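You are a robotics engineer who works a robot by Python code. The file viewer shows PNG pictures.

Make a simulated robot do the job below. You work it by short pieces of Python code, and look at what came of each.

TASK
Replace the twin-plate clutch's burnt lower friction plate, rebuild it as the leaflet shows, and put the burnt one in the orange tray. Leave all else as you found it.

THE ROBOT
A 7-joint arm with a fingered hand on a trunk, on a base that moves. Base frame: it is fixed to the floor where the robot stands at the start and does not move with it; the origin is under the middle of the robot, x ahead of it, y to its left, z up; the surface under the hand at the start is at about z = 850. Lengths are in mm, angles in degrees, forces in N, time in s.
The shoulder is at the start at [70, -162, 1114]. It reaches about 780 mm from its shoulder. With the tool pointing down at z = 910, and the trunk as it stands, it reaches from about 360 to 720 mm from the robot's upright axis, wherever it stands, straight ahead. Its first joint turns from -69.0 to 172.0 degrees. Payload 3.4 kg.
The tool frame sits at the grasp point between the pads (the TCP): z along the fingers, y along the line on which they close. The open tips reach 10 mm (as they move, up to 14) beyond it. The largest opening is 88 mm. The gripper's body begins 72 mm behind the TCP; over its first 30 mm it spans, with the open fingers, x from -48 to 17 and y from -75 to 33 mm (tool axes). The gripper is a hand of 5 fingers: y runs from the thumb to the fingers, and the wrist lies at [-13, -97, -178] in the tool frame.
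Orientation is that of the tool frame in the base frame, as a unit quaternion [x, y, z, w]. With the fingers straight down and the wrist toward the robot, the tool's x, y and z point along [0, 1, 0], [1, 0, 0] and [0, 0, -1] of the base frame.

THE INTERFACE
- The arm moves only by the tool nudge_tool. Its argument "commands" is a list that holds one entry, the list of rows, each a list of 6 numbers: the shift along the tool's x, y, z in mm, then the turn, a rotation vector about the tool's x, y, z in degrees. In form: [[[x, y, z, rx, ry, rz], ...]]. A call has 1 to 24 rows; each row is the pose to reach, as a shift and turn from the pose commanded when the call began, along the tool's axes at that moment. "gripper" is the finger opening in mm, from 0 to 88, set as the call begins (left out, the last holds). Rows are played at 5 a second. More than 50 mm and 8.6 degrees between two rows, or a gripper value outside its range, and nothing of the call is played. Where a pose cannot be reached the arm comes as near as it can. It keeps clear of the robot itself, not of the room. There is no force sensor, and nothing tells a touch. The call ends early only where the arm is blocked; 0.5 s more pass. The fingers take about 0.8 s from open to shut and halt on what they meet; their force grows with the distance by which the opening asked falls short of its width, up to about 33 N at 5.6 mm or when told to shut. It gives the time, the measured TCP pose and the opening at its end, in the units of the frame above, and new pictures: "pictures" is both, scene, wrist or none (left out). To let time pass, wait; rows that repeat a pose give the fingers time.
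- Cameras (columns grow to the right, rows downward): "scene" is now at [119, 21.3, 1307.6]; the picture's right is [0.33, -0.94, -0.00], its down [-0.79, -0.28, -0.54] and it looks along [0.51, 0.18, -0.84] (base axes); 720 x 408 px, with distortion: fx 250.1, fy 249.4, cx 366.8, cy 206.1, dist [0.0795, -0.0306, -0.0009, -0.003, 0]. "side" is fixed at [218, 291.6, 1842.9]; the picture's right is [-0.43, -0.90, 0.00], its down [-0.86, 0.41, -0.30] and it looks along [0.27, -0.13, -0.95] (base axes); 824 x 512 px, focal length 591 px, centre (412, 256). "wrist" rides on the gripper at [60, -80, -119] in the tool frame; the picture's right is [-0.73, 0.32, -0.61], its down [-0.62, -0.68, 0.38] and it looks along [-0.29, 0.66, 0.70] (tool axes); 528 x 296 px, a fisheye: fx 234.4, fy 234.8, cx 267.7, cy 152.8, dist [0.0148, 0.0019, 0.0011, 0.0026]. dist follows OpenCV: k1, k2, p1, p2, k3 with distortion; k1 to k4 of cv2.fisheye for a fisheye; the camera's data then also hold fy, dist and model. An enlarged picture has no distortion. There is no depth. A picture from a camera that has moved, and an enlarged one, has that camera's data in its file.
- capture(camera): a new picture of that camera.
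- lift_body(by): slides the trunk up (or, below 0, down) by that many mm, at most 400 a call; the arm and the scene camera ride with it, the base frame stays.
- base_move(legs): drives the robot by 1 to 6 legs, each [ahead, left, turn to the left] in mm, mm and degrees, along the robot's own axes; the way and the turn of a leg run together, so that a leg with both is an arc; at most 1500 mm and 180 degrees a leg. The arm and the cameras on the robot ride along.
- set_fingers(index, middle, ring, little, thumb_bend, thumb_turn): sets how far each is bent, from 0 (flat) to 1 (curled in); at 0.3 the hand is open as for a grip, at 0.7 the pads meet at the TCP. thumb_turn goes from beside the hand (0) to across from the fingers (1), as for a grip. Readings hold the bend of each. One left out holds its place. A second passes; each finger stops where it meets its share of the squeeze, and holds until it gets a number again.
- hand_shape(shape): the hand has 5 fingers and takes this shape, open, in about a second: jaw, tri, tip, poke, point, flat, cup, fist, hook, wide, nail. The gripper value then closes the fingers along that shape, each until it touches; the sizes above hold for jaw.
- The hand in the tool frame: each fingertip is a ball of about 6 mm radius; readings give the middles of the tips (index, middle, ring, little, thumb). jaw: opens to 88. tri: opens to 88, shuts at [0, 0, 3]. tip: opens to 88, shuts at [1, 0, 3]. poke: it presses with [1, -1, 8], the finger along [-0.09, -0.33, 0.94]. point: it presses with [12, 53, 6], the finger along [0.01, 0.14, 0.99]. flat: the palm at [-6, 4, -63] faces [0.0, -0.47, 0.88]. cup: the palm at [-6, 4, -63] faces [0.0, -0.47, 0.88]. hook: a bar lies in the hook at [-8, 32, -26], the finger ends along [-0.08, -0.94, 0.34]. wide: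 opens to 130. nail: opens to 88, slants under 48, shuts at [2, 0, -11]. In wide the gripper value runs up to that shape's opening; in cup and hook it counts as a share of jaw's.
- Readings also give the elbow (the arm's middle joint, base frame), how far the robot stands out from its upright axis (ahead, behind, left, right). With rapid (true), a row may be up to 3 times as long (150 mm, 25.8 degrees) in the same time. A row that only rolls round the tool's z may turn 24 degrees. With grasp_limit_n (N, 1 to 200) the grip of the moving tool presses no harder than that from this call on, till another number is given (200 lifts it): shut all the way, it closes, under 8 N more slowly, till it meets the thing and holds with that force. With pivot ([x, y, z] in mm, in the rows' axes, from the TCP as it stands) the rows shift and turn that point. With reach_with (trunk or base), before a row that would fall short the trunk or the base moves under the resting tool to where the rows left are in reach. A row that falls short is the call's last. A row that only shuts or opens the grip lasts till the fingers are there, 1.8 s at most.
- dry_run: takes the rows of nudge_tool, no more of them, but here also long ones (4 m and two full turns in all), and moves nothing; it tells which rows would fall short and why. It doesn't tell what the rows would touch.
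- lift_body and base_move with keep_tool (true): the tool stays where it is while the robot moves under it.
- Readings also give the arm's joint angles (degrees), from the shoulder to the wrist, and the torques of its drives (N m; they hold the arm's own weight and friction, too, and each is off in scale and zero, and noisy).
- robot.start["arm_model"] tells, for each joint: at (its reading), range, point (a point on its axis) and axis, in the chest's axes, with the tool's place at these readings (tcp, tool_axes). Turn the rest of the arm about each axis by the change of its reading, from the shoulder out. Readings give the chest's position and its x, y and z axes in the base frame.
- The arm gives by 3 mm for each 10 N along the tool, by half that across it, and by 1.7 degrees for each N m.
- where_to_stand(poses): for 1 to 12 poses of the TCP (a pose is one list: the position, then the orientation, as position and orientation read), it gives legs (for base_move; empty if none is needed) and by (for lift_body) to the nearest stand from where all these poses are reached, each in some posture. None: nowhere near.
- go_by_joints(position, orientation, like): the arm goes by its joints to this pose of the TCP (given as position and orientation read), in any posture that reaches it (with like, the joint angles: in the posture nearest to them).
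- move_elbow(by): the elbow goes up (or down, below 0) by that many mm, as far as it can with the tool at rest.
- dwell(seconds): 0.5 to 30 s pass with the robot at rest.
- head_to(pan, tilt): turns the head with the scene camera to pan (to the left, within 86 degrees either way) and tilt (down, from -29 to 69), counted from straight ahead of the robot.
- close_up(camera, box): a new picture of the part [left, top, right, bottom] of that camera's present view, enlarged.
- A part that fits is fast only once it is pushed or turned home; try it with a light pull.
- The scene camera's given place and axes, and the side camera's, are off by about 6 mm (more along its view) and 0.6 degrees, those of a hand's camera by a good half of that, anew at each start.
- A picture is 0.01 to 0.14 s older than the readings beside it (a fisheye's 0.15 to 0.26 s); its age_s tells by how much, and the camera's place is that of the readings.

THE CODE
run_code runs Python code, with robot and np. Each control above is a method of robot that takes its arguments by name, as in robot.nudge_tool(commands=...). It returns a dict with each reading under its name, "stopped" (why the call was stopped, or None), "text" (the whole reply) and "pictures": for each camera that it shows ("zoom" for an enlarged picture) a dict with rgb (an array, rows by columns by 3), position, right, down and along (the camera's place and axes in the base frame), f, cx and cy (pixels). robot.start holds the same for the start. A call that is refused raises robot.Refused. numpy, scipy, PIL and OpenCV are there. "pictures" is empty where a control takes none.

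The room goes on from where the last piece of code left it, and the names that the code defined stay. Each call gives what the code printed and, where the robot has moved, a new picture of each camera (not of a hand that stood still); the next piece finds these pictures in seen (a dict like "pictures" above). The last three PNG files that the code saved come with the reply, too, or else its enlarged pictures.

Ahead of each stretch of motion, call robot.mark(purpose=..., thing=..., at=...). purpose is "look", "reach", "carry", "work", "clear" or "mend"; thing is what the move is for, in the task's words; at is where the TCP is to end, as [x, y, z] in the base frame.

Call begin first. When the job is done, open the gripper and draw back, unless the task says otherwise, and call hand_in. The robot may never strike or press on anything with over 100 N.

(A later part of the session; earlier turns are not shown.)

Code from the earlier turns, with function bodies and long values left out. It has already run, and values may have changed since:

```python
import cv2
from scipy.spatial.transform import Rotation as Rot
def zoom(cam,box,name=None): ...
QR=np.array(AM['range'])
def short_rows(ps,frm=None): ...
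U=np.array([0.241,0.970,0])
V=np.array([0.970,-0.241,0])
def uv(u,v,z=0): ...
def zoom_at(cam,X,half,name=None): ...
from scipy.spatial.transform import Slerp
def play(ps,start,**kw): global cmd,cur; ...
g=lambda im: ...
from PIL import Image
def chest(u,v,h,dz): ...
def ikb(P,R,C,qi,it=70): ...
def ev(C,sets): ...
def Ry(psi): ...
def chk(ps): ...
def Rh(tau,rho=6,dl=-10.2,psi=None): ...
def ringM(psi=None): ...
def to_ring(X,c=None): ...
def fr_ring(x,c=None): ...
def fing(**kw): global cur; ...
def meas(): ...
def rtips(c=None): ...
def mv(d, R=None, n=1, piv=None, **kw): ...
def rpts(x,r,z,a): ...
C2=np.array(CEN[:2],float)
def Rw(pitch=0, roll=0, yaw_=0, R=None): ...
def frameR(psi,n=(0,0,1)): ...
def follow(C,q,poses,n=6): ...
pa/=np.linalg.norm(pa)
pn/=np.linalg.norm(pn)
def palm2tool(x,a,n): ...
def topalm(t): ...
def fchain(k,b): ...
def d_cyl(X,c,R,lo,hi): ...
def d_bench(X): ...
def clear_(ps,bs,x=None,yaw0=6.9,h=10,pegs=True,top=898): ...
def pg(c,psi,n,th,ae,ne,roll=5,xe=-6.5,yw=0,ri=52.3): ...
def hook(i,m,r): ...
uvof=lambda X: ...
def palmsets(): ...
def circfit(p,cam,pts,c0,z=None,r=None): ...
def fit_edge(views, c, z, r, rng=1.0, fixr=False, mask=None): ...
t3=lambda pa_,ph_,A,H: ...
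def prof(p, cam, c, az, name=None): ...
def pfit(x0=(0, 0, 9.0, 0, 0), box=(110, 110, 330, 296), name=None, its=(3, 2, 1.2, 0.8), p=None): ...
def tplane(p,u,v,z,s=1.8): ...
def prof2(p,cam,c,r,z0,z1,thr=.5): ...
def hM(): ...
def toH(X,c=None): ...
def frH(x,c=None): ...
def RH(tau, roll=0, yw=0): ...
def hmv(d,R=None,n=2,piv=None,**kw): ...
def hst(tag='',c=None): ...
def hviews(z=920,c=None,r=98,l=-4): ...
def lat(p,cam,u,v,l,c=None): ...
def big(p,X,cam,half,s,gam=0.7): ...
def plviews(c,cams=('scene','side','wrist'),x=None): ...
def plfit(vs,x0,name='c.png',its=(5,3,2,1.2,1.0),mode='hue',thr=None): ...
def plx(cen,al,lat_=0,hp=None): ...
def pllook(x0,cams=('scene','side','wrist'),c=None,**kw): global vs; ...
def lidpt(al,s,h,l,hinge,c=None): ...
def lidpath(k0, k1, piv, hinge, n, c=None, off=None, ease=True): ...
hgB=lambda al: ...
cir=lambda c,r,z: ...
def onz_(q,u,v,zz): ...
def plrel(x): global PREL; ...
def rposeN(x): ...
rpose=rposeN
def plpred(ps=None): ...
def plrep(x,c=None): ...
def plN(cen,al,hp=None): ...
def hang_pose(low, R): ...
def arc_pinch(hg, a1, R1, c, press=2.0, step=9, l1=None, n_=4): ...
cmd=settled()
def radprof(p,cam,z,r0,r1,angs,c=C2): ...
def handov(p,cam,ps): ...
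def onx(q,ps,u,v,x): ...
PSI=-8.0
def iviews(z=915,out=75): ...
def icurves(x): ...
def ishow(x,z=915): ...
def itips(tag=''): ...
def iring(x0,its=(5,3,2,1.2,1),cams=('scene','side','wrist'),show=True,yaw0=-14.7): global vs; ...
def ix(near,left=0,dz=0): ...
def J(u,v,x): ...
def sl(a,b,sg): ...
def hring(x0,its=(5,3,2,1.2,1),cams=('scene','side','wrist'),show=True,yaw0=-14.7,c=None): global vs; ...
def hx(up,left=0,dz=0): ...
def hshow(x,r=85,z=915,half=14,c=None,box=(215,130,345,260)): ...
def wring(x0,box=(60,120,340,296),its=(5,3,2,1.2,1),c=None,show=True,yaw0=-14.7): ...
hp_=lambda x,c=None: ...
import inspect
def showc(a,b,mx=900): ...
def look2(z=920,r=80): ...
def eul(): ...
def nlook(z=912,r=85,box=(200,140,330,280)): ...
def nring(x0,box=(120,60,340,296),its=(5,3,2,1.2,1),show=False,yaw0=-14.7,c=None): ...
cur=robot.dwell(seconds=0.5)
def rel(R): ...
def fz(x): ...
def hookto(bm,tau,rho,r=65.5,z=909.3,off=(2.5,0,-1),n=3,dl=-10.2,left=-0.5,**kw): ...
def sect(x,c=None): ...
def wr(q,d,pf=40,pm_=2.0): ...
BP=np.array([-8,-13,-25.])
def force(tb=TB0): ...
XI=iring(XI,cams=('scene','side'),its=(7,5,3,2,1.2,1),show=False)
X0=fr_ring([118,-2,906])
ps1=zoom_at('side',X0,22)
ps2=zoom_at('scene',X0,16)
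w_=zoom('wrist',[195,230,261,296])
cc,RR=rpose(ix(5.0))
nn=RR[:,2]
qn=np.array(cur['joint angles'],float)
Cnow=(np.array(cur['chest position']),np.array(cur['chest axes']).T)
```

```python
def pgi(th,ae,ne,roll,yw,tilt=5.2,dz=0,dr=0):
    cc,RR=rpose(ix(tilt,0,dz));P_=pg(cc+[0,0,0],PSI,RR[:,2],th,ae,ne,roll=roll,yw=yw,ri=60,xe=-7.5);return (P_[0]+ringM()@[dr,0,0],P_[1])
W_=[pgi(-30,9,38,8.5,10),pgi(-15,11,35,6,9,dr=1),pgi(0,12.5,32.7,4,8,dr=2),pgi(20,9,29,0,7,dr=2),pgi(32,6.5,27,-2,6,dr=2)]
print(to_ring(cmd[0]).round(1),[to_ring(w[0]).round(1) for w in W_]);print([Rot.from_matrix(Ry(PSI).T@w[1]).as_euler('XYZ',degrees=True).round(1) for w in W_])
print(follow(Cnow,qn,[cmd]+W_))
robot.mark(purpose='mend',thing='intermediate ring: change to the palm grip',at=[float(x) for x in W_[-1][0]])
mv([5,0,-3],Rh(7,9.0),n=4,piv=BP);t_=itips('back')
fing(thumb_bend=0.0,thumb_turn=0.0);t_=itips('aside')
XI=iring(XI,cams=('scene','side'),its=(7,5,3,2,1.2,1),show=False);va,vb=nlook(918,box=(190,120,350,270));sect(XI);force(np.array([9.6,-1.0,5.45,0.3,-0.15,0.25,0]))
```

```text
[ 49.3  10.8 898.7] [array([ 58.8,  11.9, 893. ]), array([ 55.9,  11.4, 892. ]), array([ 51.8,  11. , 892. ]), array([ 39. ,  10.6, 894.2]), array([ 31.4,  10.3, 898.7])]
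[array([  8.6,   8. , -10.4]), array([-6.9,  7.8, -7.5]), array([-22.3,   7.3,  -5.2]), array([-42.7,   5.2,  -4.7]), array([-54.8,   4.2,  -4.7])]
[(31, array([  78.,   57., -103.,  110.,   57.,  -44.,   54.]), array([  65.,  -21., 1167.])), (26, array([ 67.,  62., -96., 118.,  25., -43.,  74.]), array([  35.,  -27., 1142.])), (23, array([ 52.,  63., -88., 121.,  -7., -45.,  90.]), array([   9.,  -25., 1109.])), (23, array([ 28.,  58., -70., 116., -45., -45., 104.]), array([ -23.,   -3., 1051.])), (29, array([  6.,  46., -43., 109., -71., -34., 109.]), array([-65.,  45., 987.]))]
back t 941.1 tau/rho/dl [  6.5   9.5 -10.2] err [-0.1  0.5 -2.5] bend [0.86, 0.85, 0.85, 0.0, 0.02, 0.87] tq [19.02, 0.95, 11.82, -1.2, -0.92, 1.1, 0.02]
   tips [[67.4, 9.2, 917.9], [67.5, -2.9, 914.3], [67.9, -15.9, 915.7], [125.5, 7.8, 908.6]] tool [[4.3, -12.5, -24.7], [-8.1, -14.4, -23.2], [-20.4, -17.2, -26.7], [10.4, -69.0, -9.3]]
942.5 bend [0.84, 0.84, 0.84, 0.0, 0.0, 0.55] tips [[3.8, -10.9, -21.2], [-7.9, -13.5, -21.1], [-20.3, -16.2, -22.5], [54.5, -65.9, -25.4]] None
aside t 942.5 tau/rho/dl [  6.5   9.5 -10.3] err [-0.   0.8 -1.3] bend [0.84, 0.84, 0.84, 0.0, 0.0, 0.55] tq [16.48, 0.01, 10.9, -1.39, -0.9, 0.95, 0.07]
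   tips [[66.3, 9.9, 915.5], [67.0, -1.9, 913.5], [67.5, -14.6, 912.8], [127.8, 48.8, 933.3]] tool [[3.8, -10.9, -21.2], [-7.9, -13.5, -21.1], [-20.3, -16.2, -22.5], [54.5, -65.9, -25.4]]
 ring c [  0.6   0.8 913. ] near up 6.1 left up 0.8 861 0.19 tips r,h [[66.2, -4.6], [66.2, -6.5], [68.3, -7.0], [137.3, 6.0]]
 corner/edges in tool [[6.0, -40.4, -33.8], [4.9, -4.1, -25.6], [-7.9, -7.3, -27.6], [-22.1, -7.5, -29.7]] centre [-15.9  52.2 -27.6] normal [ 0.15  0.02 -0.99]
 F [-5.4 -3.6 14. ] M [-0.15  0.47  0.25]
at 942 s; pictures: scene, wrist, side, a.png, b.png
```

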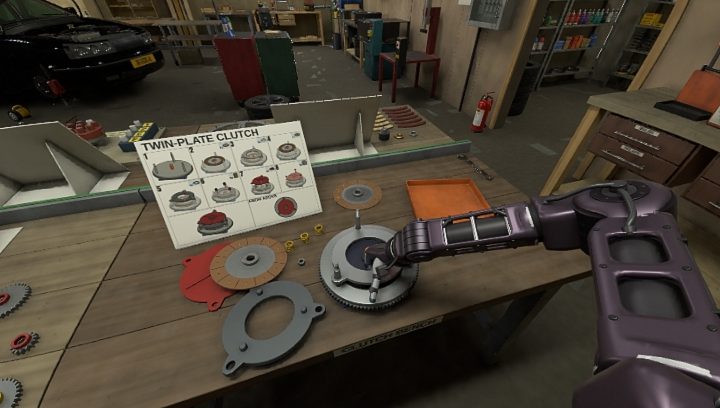

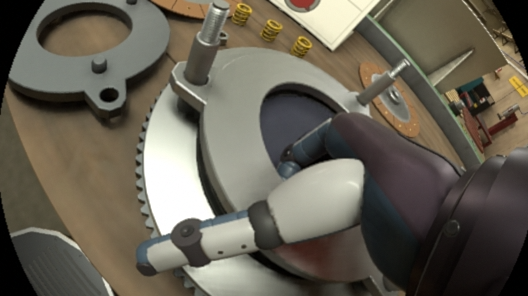

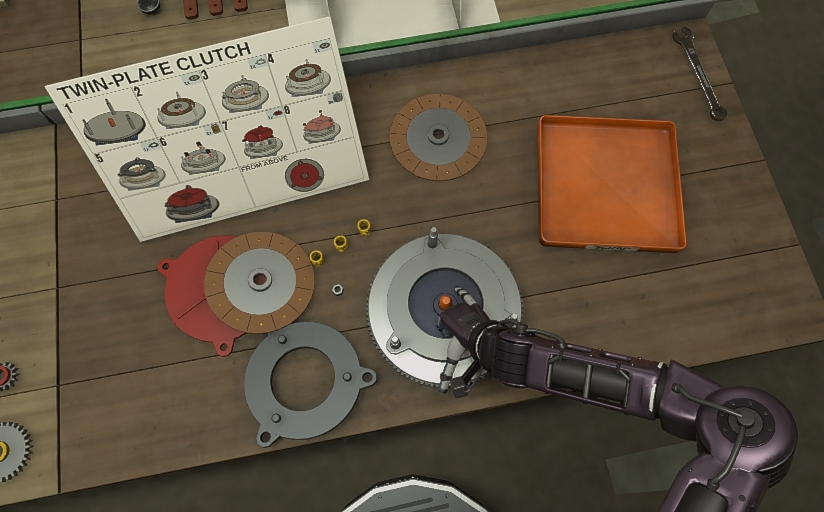

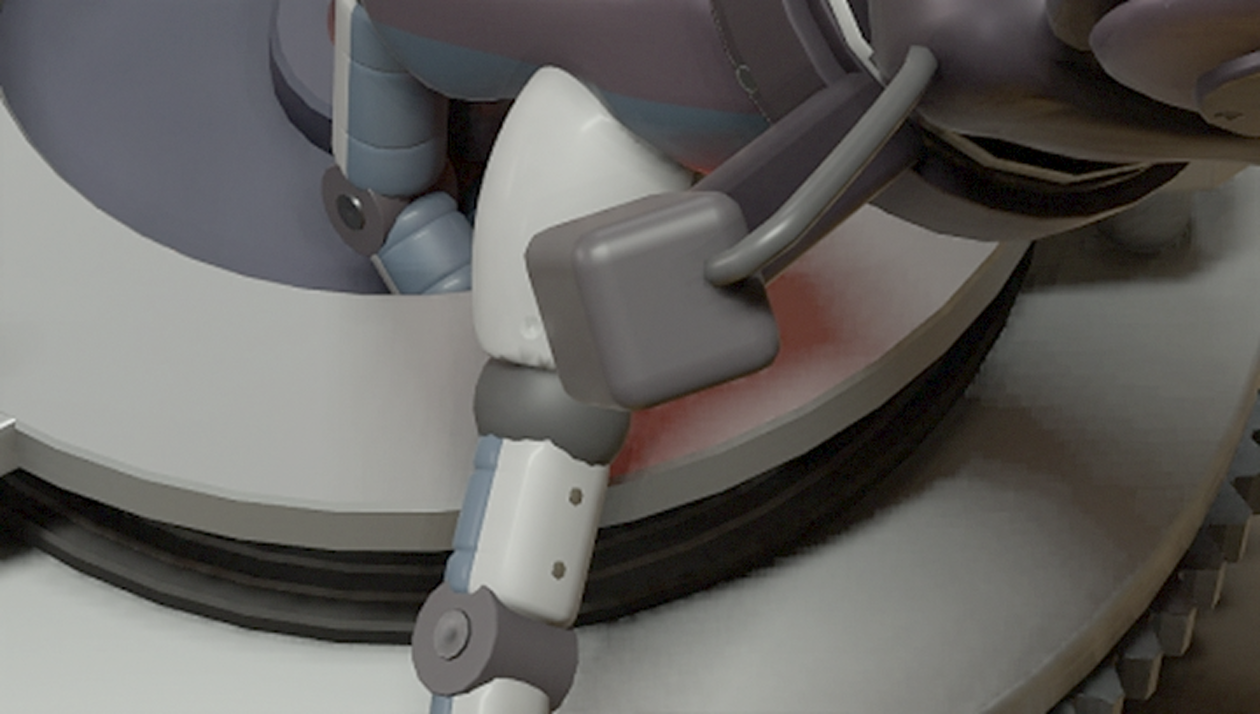

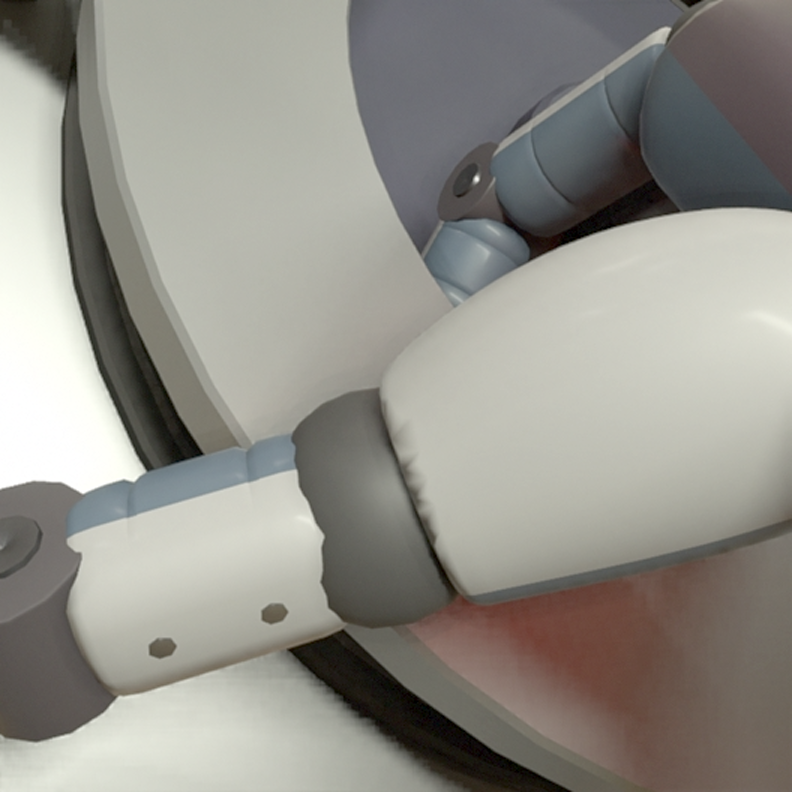

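```python
def roll_to(Ps,n=8):
    # about the hooked edge
    E=fr_ring([60,0,917]);ps=[];seq=[cmd]+list(Ps)
    for (Pa,Ra),(Pb,Rb) in zip(seq[:-1],seq[1:]):
        ea,eb=Ra.T@(E-Pa),Rb.T@(E-Pb);sl=Slerp([0,1],Rot.from_matrix(np.array([Ra,Rb])))
        for s in np.linspace(0,1,n+1)[1:]:
            s=s*s*(3-2*s)*.5+s*.5;R=sl(s).as_matrix();ps.append((E-R@(ea+(eb-ea)*s),R))
    return play(ps,cmd)
def pstate(tag,x0=None,show=False):
    global XI,t_
    pm,Rm=meas();t_=rtips();print(tag,'t',cur['time'],'err',((pm-cmd[0])@ringM()).round(1),'rot err',np.degrees(Rot.from_matrix(Rm@cmd[1].T).as_rotvec()@ringM()).round(1),'bend',cur['bend'],'q',cur['joint angles'],'tq',cur['joint torques'])
    print('  tips palm',[topalm(t).tolist() for t in cur['fingertips'][:3]])
    XI=iring(XI if x0 is None else x0,cams=('scene','side'),its=(7,5,3,2,1.2,1),show=show)
    cc,R=rpose(XI);a=np.radians(PSI+180+np.linspace(-40,40,321));n=R[:,2]@Rm
    C_=np.array([topalm(v) for v in (rpts(XI,95,7.6,a)-pm)@Rm]);E_=np.array([topalm(v) for v in (rpts(XI,60,0,a)-pm)@Rm])
    print('  theta %.1f roll %.1f'%(np.degrees(np.arctan2(n@pa,-(n@pn))),np.degrees(np.arcsin(n[0]))),'nearest corner',C_[C_[:,2].argmin()],'edge',[E_[np.abs(E_[:,0]-x).argmin()].tolist() for x in(4,-8,-20)],'centre',topalm((cc-pm)@Rm))
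def plook(z=925):
    p=zoom_at('scene',fr_ring([70,0,z]),24);Image.fromarray(cv2.resize(g(p['rgb']),(1260,714),interpolation=cv2.INTER_CUBIC)).save('a.png')
    w=zoom('wrist',[200,90,400,296]);Image.fromarray(cv2.resize(g(w['rgb']),None,fx=1.5,fy=1.5,interpolation=cv2.INTER_CUBIC)).save('b.png');return p,w
roll_to([pgi(-5,13.5,34.5,4.5,8,dr=2.5,tilt=5.4)],n=8)
fing(index=0.895,middle=0.895,ring=0.885,thumb_turn=0.0)
pstate('A');va,vb=plook()
```

```text
945.6 bend [0.87, 0.86, 0.85, 0.0, 0.0, 0.02] tips [[3.8, -12.0, -25.3], [-7.7, -11.8, -25.7], [-20.0, -14.4, -26.8], [89.1, -41.5, -75.6]] None
A t 945.6 err [-3.5 -0.1 -0.8] rot err [-0.2 -0.3  0.1] bend [0.87, 0.86, 0.85, 0.0, 0.0, 0.02] q [70.2, 62.0, -106.7, 121.7, -0.8, -45.1, 95.1] tq [10.89, 1.65, 7.24, 3.1, -0.89, 0.41, 0.06]
  tips palm [[3.8, 3.6, 40.8], [-7.7, 3.6, 40.3], [-20.0, 0.8, 40.6]]
 ring c [  0.6   0.9 913.1] near up 6.0 left up 0.8 814 0.19 tips r,h [[70.7, -7.1], [68.6, -7.4], [71.2, -8.3], [153.9, 32.5]]
  theta -4.2 roll 3.8 nearest corner [-64.1 -10.2  22.5] edge [[4.1, 14.3, 32.9], [-7.9, 11.6, 32.3], [-19.9, 11.4, 31.5]] centre [-14.5  71.1  27.5]
at 946 s; pictures: scene, wrist, side, a.png, b.png
```

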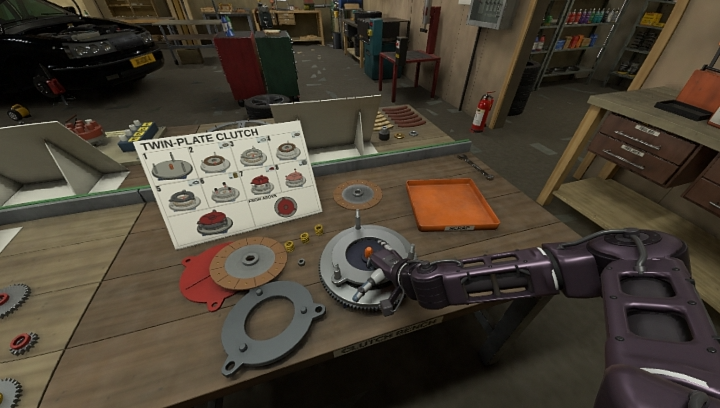

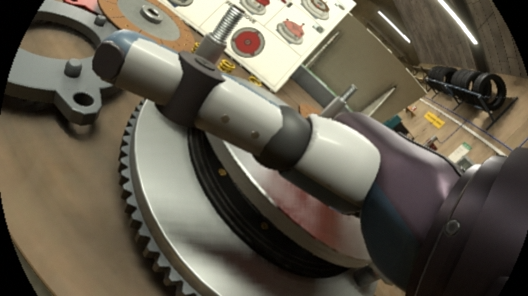

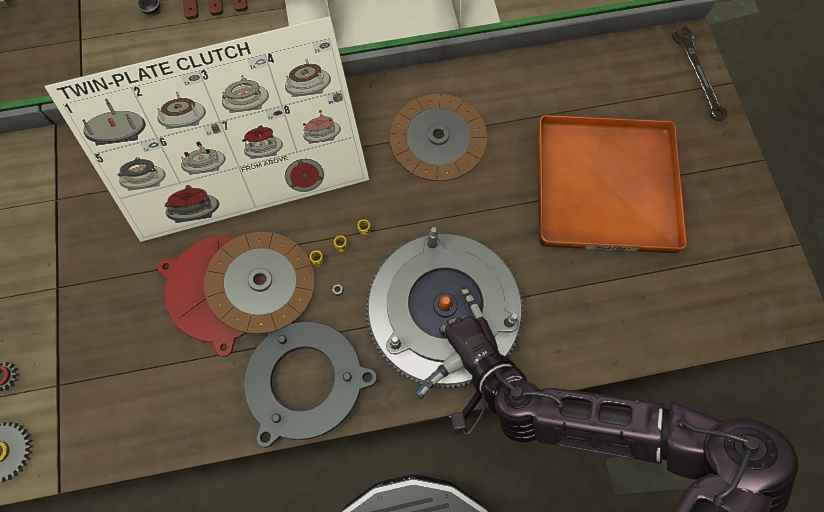

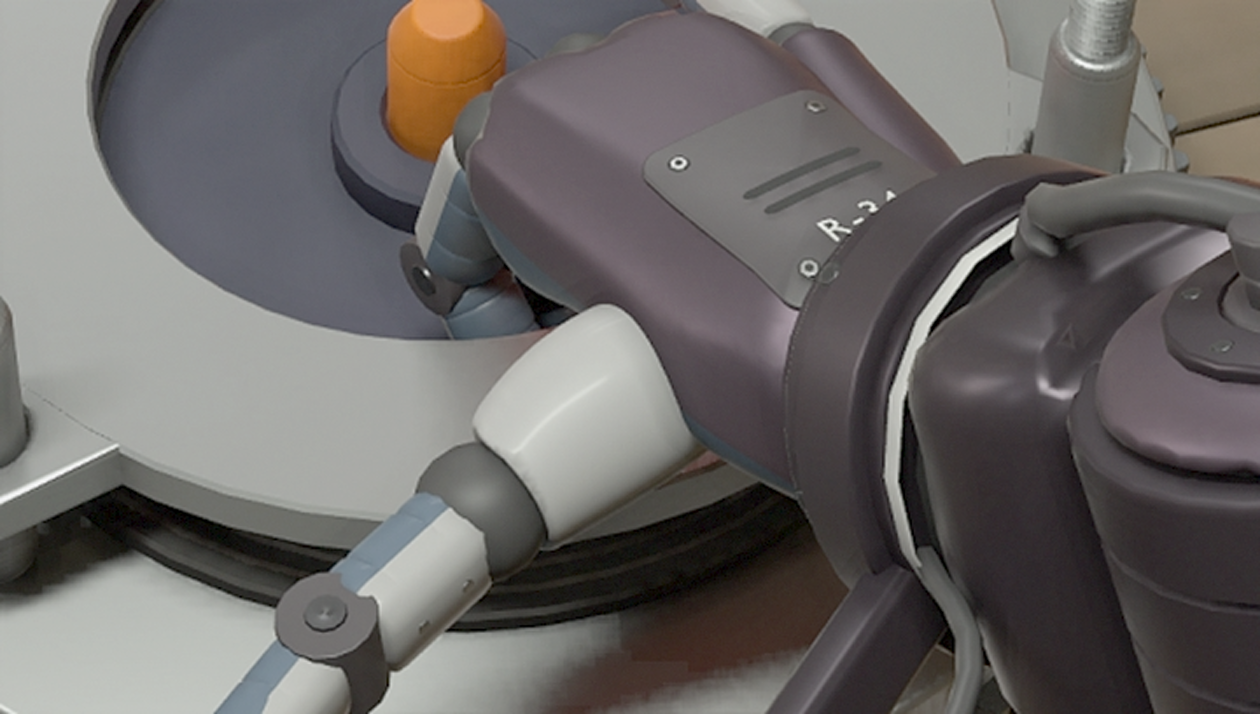

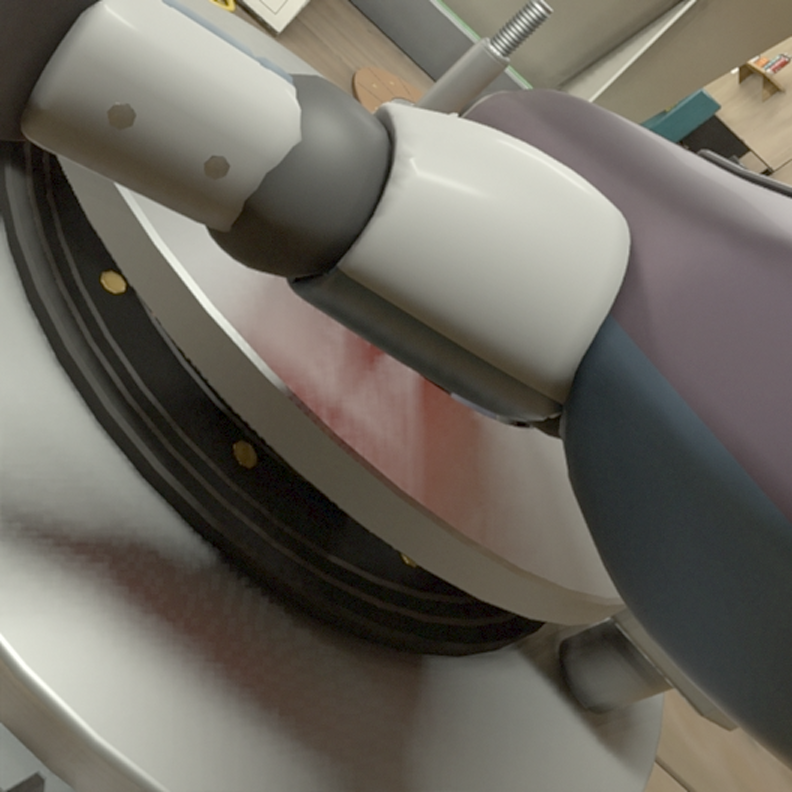

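```python
import inspect
pstate('now');p,w=plook()
s_=robot.capture(camera='side')['pictures']['side'];Image.fromarray(g(s_['rgb'])).save('c.png')
```

```text
now t 945.6 err [-3.5 -0.1 -0.8] rot err [-0.2 -0.3  0.1] bend [0.87, 0.86, 0.85, 0.0, 0.0, 0.02] q [70.2, 62.0, -106.7, 121.7, -0.8, -45.1, 95.1] tq [10.89, 1.65, 7.24, 3.1, -0.89, 0.41, 0.06]
  tips palm [[3.8, 3.6, 40.8], [-7.7, 3.6, 40.3], [-20.0, 0.8, 40.6]]
 ring c [  0.6   0.9 913.1] near up 6.1 left up 0.8 813 0.19 tips r,h [[70.8, -7.1], [68.6, -7.4], [71.2, -8.3], [153.9, 32.5]]
  theta -4.2 roll 3.8 nearest corner [-63.7 -10.4  22.5] edge [[4.1, 14.3, 32.9], [-7.9, 11.6, 32.3], [-20.1, 11.5, 31.5]] centre [-14.5  71.1  27.5]
at 946 s; pictures: a.png, b.png, c.png
```

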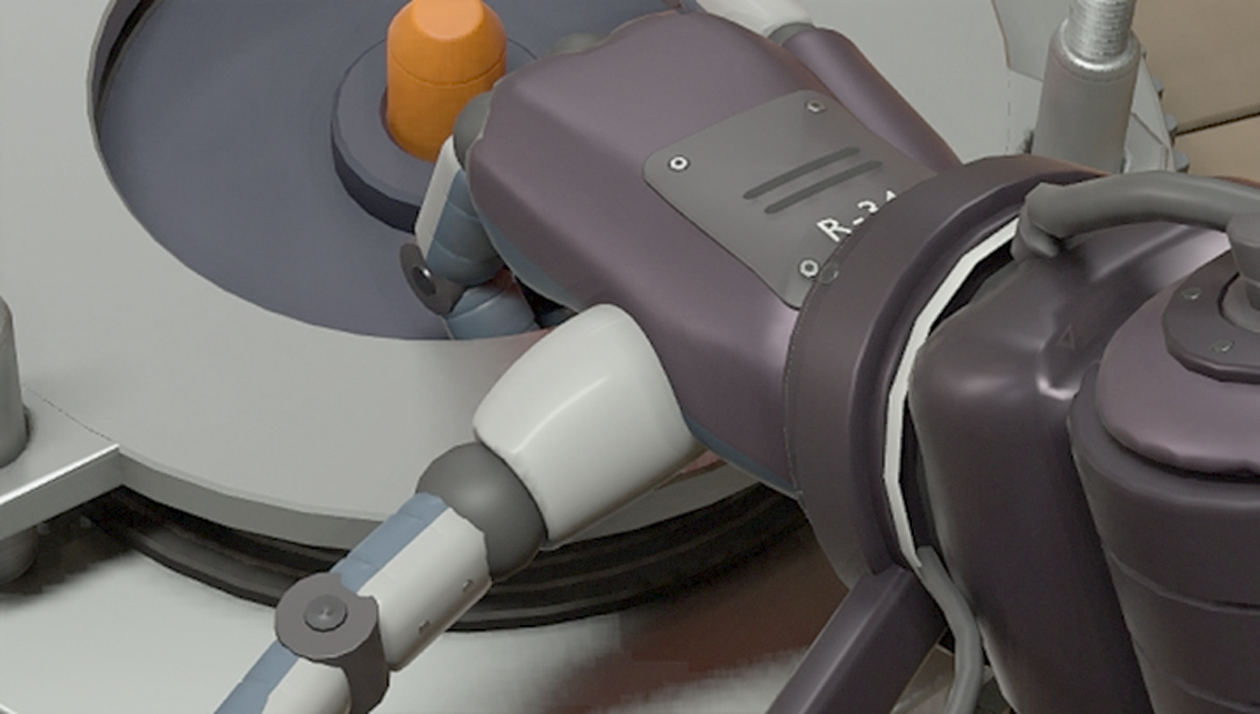

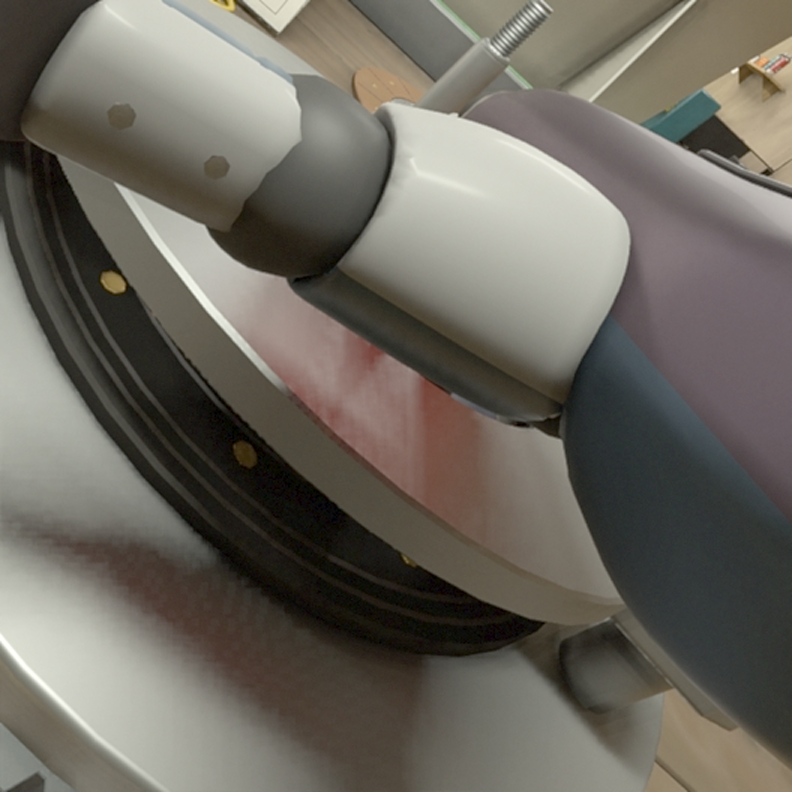

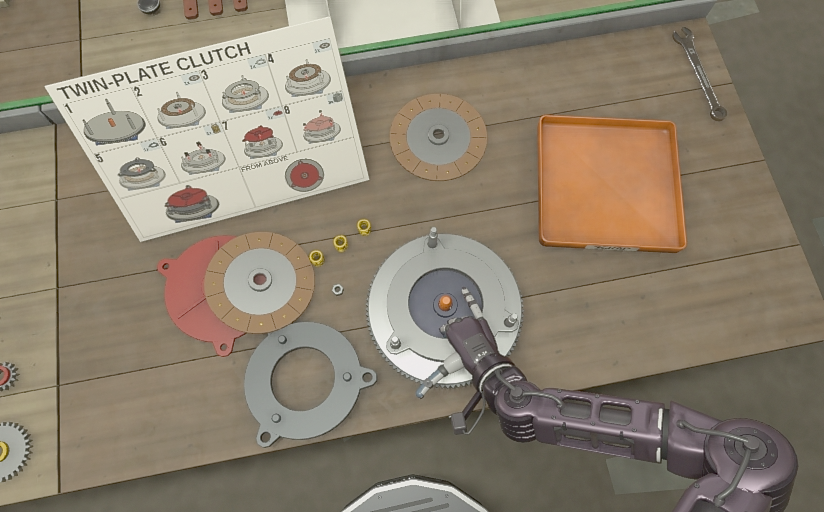

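```python
PB=pgi(15,10,30,1,7,dr=2,tilt=5.4)
robot.mark(purpose='reach',thing='intermediate ring',at=PB[0].round(0).tolist())
roll_to([PB],n=6)
hook(.965,.965,.955)
pstate('B');p,w=plook()
```

```text
948.2 bend [0.92, 0.91, 0.91, 0.0, 0.0, 0.06] tips [[2.7, -13.2, -35.3], [-7.7, -13.2, -34.8], [-19.4, -15.9, -36.9], [89.7, -39.6, -74.3]] None
B t 948.2 err [-2.8 -0.1 -0.3] rot err [-0.1 -0.   0.4] bend [0.92, 0.91, 0.91, 0.0, 0.0, 0.06] q [54.8, 60.1, -101.3, 118.2, -38.6, -53.3, 113.1] tq [9.03, 3.88, 5.48, 3.84, -1.01, -0.54, 0.01]
  tips palm [[2.7, -2.1, 32.5], [-7.7, -1.9, 33.0], [-19.4, -5.3, 32.4]]
 ring c [  0.4   0.9 912.2] near up 5.8 left up -0.4 803 0.18 tips r,h [[71.3, -6.2], [69.2, -6.8], [72.5, -7.5], [154.9, 6.1]]
  theta 15.5 roll 1.5 nearest corner [-20.1 -22.8  11.8] edge [[4.0, 11.1, 29.8], [-8.0, 8.8, 28.9], [-20.0, 8.9, 28.6]] centre [-13.9  66.4  44.7]
at 948 s; pictures: scene, wrist, side, a.png, b.png
```

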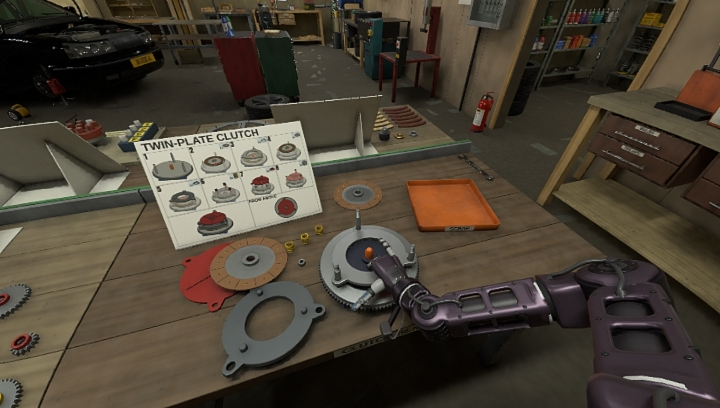

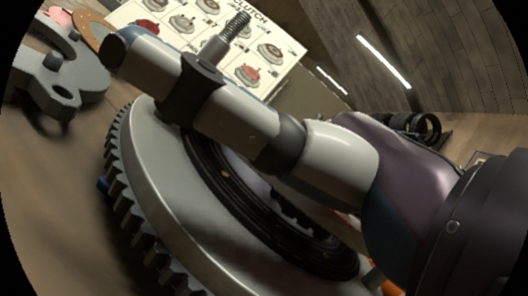

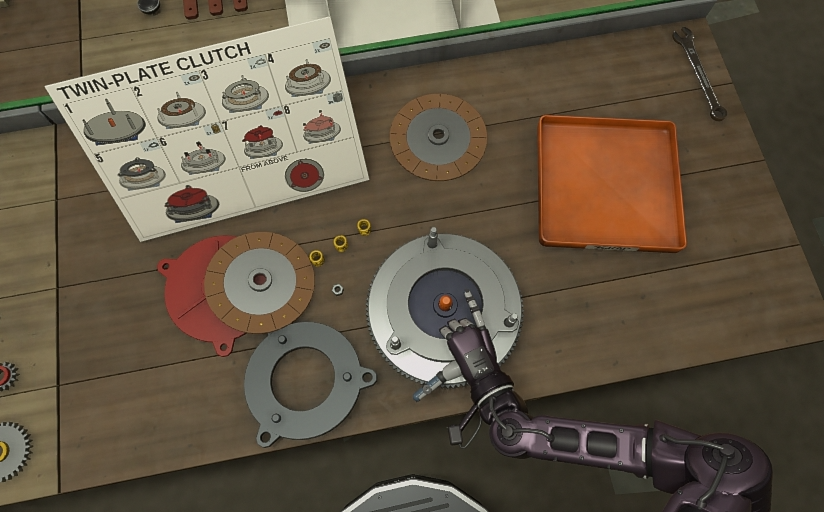

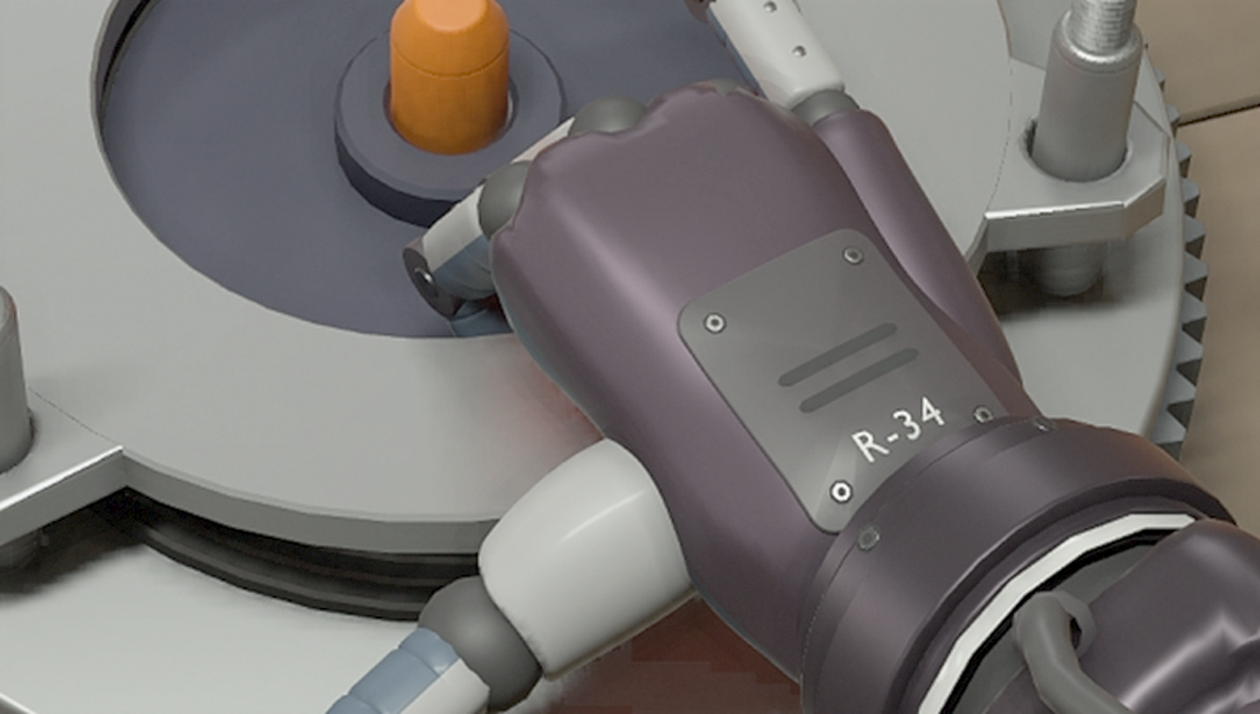

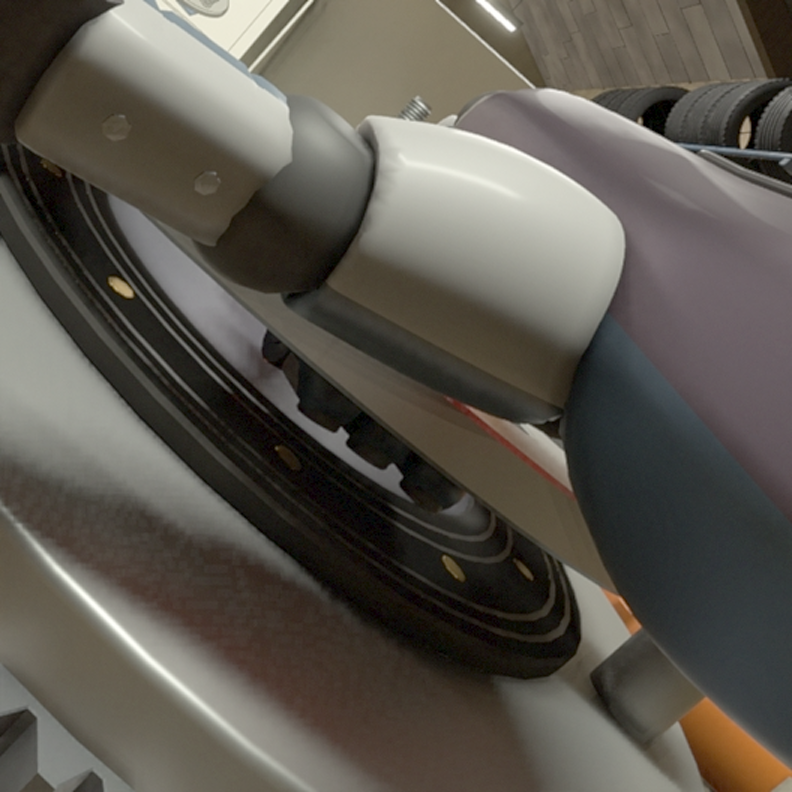

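```python
for th,ae,ne,ro in [(15,10,30,1),(25,8,28,-1),(32,6.5,27,-2),(38,5,26,-3),(44,4,25,-4)]:
    Pq=pgi(th,ae,ne,ro,6,dr=2)
    print(th,Pq[0].round(1),clear_(Pq,[.96,.96,.96]))
    cc,R=rpose(ix(5.2));a=np.radians(PSI+180+np.linspace(-40,40,321))
    C_=np.array([topalm(v) for v in (rpts(ix(5.2),95,7.6,a)-Pq[0])@Pq[1]]);print('   corner',C_[C_[:,2].argmin()],[C_[np.abs(C_[:,0]-x).argmin()].tolist() for x in(20,10,0,-10,-20,-30,-40)])
```

```text
15 [353.9 165.7 893.1] {'fly:i1': 7.6, 'bench:i1': 55.1, 'stud:palm': 45.2}
   corner [-13.8 -20.2  13.7] [[20.2, -14.2, 16.0], [9.9, -17.4, 14.9], [0.2, -19.2, 14.3], [-10.1, -20.1, 13.8], [-20.1, -19.9, 13.7], [-29.9, -18.8, 13.8], [-40.0, -16.5, 14.3]]
25 [360.3 164.7 895.6] {'fly:i1': 5.4, 'bench:cam': 47.5, 'stud:palm': 46.4}
   corner [ -7.9 -18.8   6.9] [[19.9, -13.0, 9.1], [10.1, -16.0, 7.9], [-0.1, -17.9, 7.2], [-10.0, -18.9, 6.9], [-19.9, -18.9, 7.1], [-29.8, -17.9, 7.8], [-39.9, -15.9, 8.9]]
32 [364.5 164.4 898.7] {'fly:i1': 5.1, 'bench:cam': 31.3, 'stud:palm': 47.1}
   corner [ -8.9 -17.6   2.8] [[20.2, -11.7, 5.3], [9.9, -14.7, 3.9], [0.2, -16.6, 3.1], [-10.1, -17.6, 2.9], [-20.0, -17.7, 3.2], [-29.9, -17.0, 4.1], [-40.0, -15.2, 5.6]]
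38 [368.  164.1 901.9] {'fly:palm': -0.5, 'bench:cam': 17.1, 'stud:palm': 47.7}
   corner [ -3.6 -15.9  -0.5] [[20.0, -10.5, 2.2], [10.2, -13.4, 0.6], [0.1, -15.4, -0.3], [-9.8, -16.5, -0.5], [-19.8, -16.8, -0.1], [-30.0, -16.2, 1.1], [-40.1, -14.7, 2.9]]
44 [370.8 164.  905.4] {'fly:palm': -8.3, 'bench:cam': 3.1, 'stud:palm': 48.2}
   corner [ -4.6 -14.1  -3.6] [[20.2, -8.5, -0.6], [10.0, -11.4, -2.4], [-0.1, -13.4, -3.4], [-10.0, -14.6, -3.6], [-19.9, -15.1, -3.0], [-30.1, -14.7, -1.7], [-39.8, -13.7, 0.3]]
at 948 s; pictures: none, as the robot has not moved
```

```python
PC=pgi(30,6.5,26.5,-2,6,dr=2)
robot.mark(purpose='reach',thing='intermediate ring',at=PC[0].round(0).tolist())
roll_to([PC],n=5)
hook(1,1,1)
pstate('C');p,w=plook()
```

```text
951.0 bend [0.95, 0.95, 0.95, 0.0, 0.0, 0.06] tips [[2.4, -10.1, -41.7], [-8.0, -11.4, -41.6], [-20.6, -14.2, -45.0], [89.7, -39.6, -74.3]] None
C t 951.0 err [-1.4  1.4 -0.8] rot err [-0.1 -0.4  0.4] bend [0.95, 0.95, 0.95, 0.0, 0.0, 0.06] q [46.7, 55.8, -99.1, 110.1, -62.1, -61.8, 123.4] tq [10.45, 3.31, 6.95, 3.35, -1.65, -1.4, 0.17]
  tips palm [[2.4, -2.4, 25.4], [-8.0, -3.5, 26.1], [-20.6, -7.6, 24.5]]
 ring c [  0.6   0.9 912.1] near up 5.7 left up -0.3 801 0.19 tips r,h [[69.8, -5.9], [68.7, -6.8], [73.0, -7.0], [151.9, -17.1]]
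  theta 30.9 roll -1.7 nearest corner [ -7.4 -18.7   0.2] edge [[4.0, 9.8, 25.8], [-8.1, 7.4, 24.8], [-20.1, 7.2, 25.1]] centre [-14.5  58.5  55.7]
at 951 s; pictures: scene, wrist, side, a.png, b.png
```

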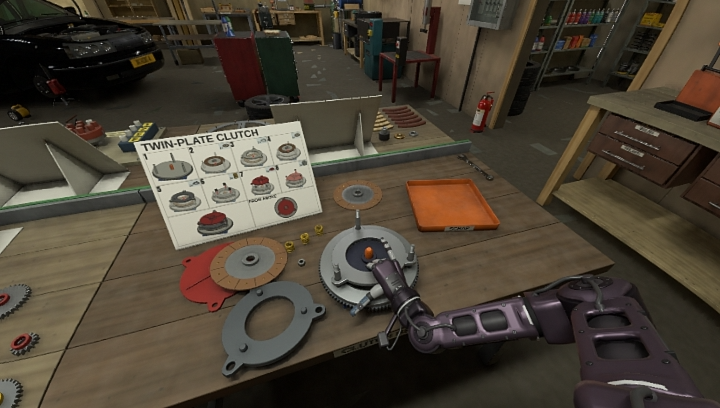

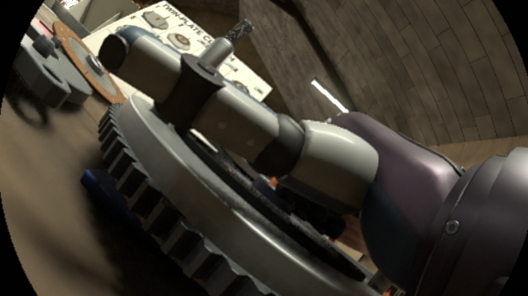

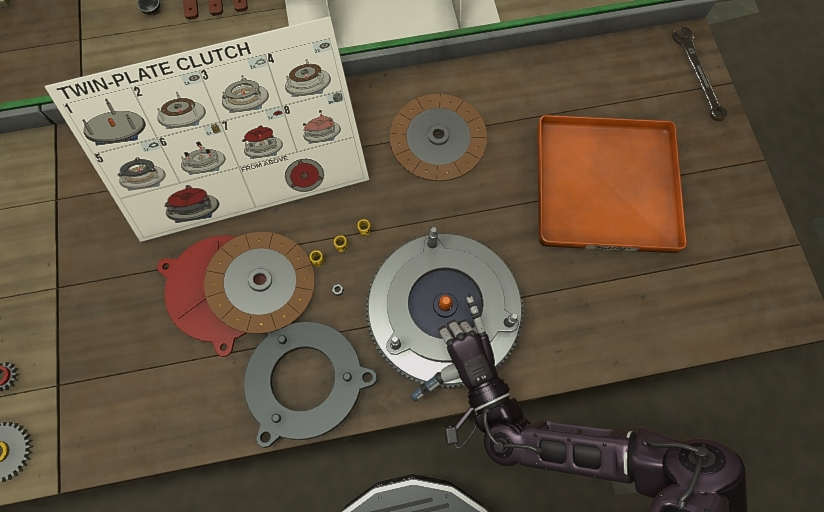

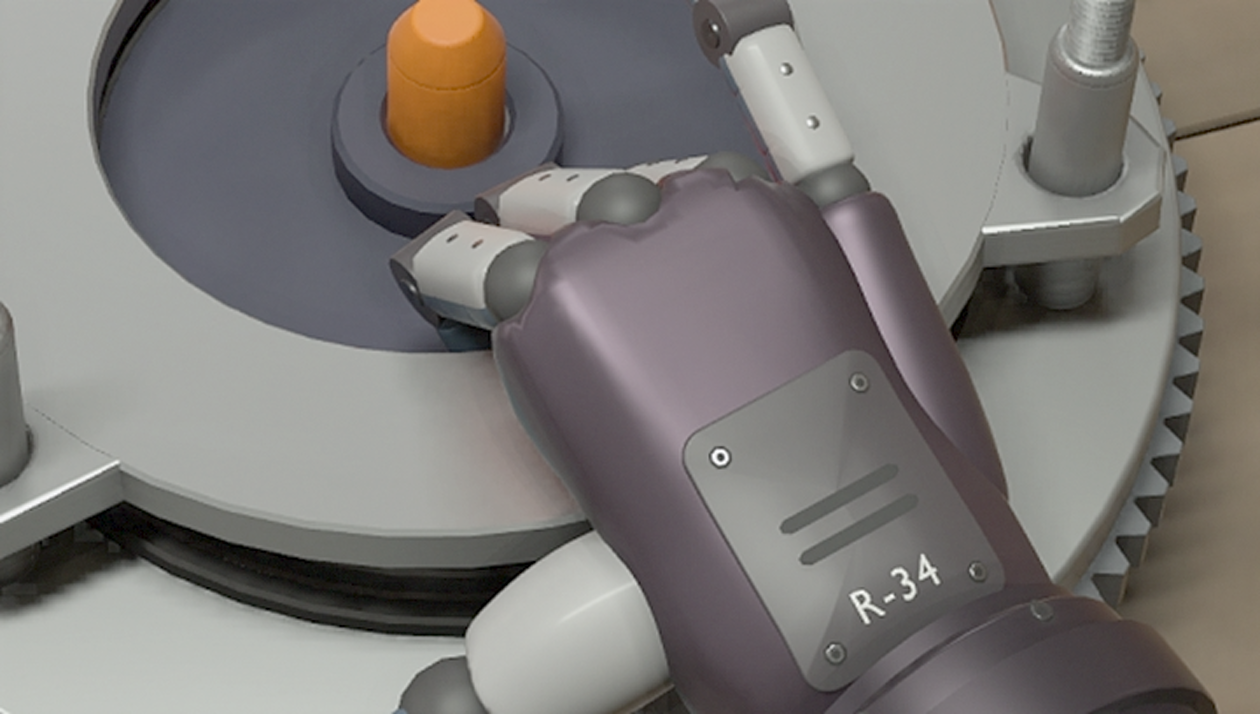

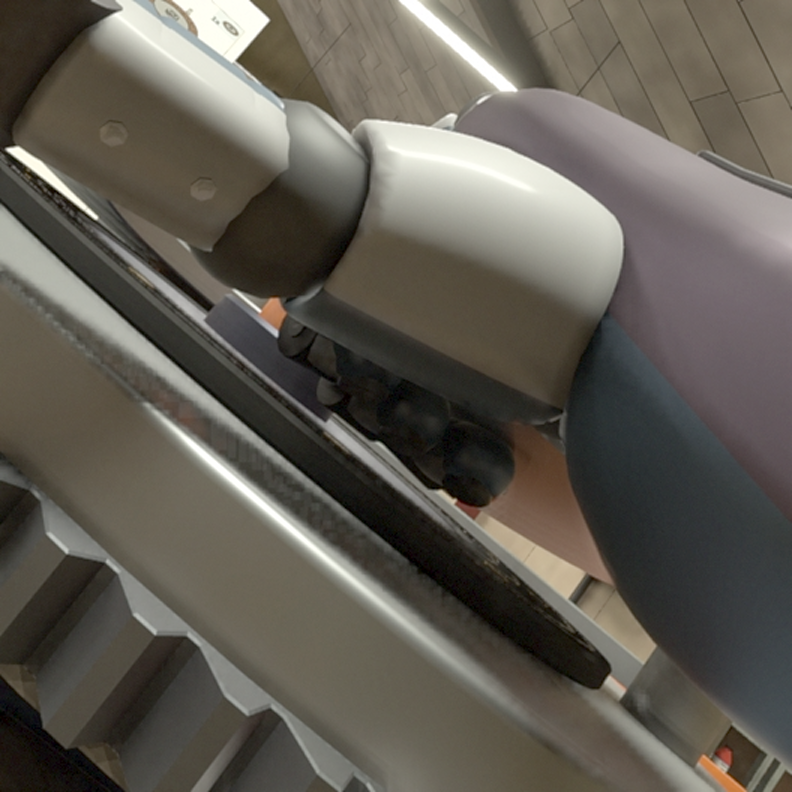

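```python
PV=palm2tool(-7.5,3,22)   # grip point in the tool frame
def lev(dp=0,dz=0,droll=0,dout=0,dleft=0,dyaw=0,n=3):
    return mv([dout,dleft,dz],Rw(pitch=-dp,roll=droll,yaw_=dyaw),n=n,piv=PV)
print(to_ring(cmd[0]+cmd[1]@PV).round(1))
robot.mark(purpose='carry',thing='intermediate ring',at=(cmd[0]+[0,0,70]).round(0).tolist())
lev(5,0.5)
pstate('D');p,w=plook()
```

```text
[ 66.8  -0.5 919.8]
D t 952.2 err [-1.8  1.3 -1. ] rot err [-0.3 -0.4  0.1] bend [0.96, 0.94, 0.95, 0.0, 0.0, 0.06] q [44.7, 54.2, -98.6, 107.2, -68.3, -65.3, 126.5] tq [10.69, 2.83, 6.8, 4.2, -1.89, -1.6, 0.15]
  tips palm [[3.2, -3.2, 23.6], [-8.1, -2.8, 26.9], [-20.2, -10.2, 24.0]]
 ring c [  0.5   0.9 912.1] near up 5.7 left up -0.4 796 0.18 tips r,h [[70.8, -4.8], [66.7, -6.9], [74.4, -8.5], [150.1, -21.1]]
  theta 35.9 roll -2.0 nearest corner [ -6.1 -17.   -1.5] edge [[4.0, 9.0, 26.4], [-8.0, 6.7, 25.3], [-20.0, 6.5, 25.6]] centre [-14.   55.   60.5]
at 952 s; pictures: scene, wrist, side, a.png, b.png
```

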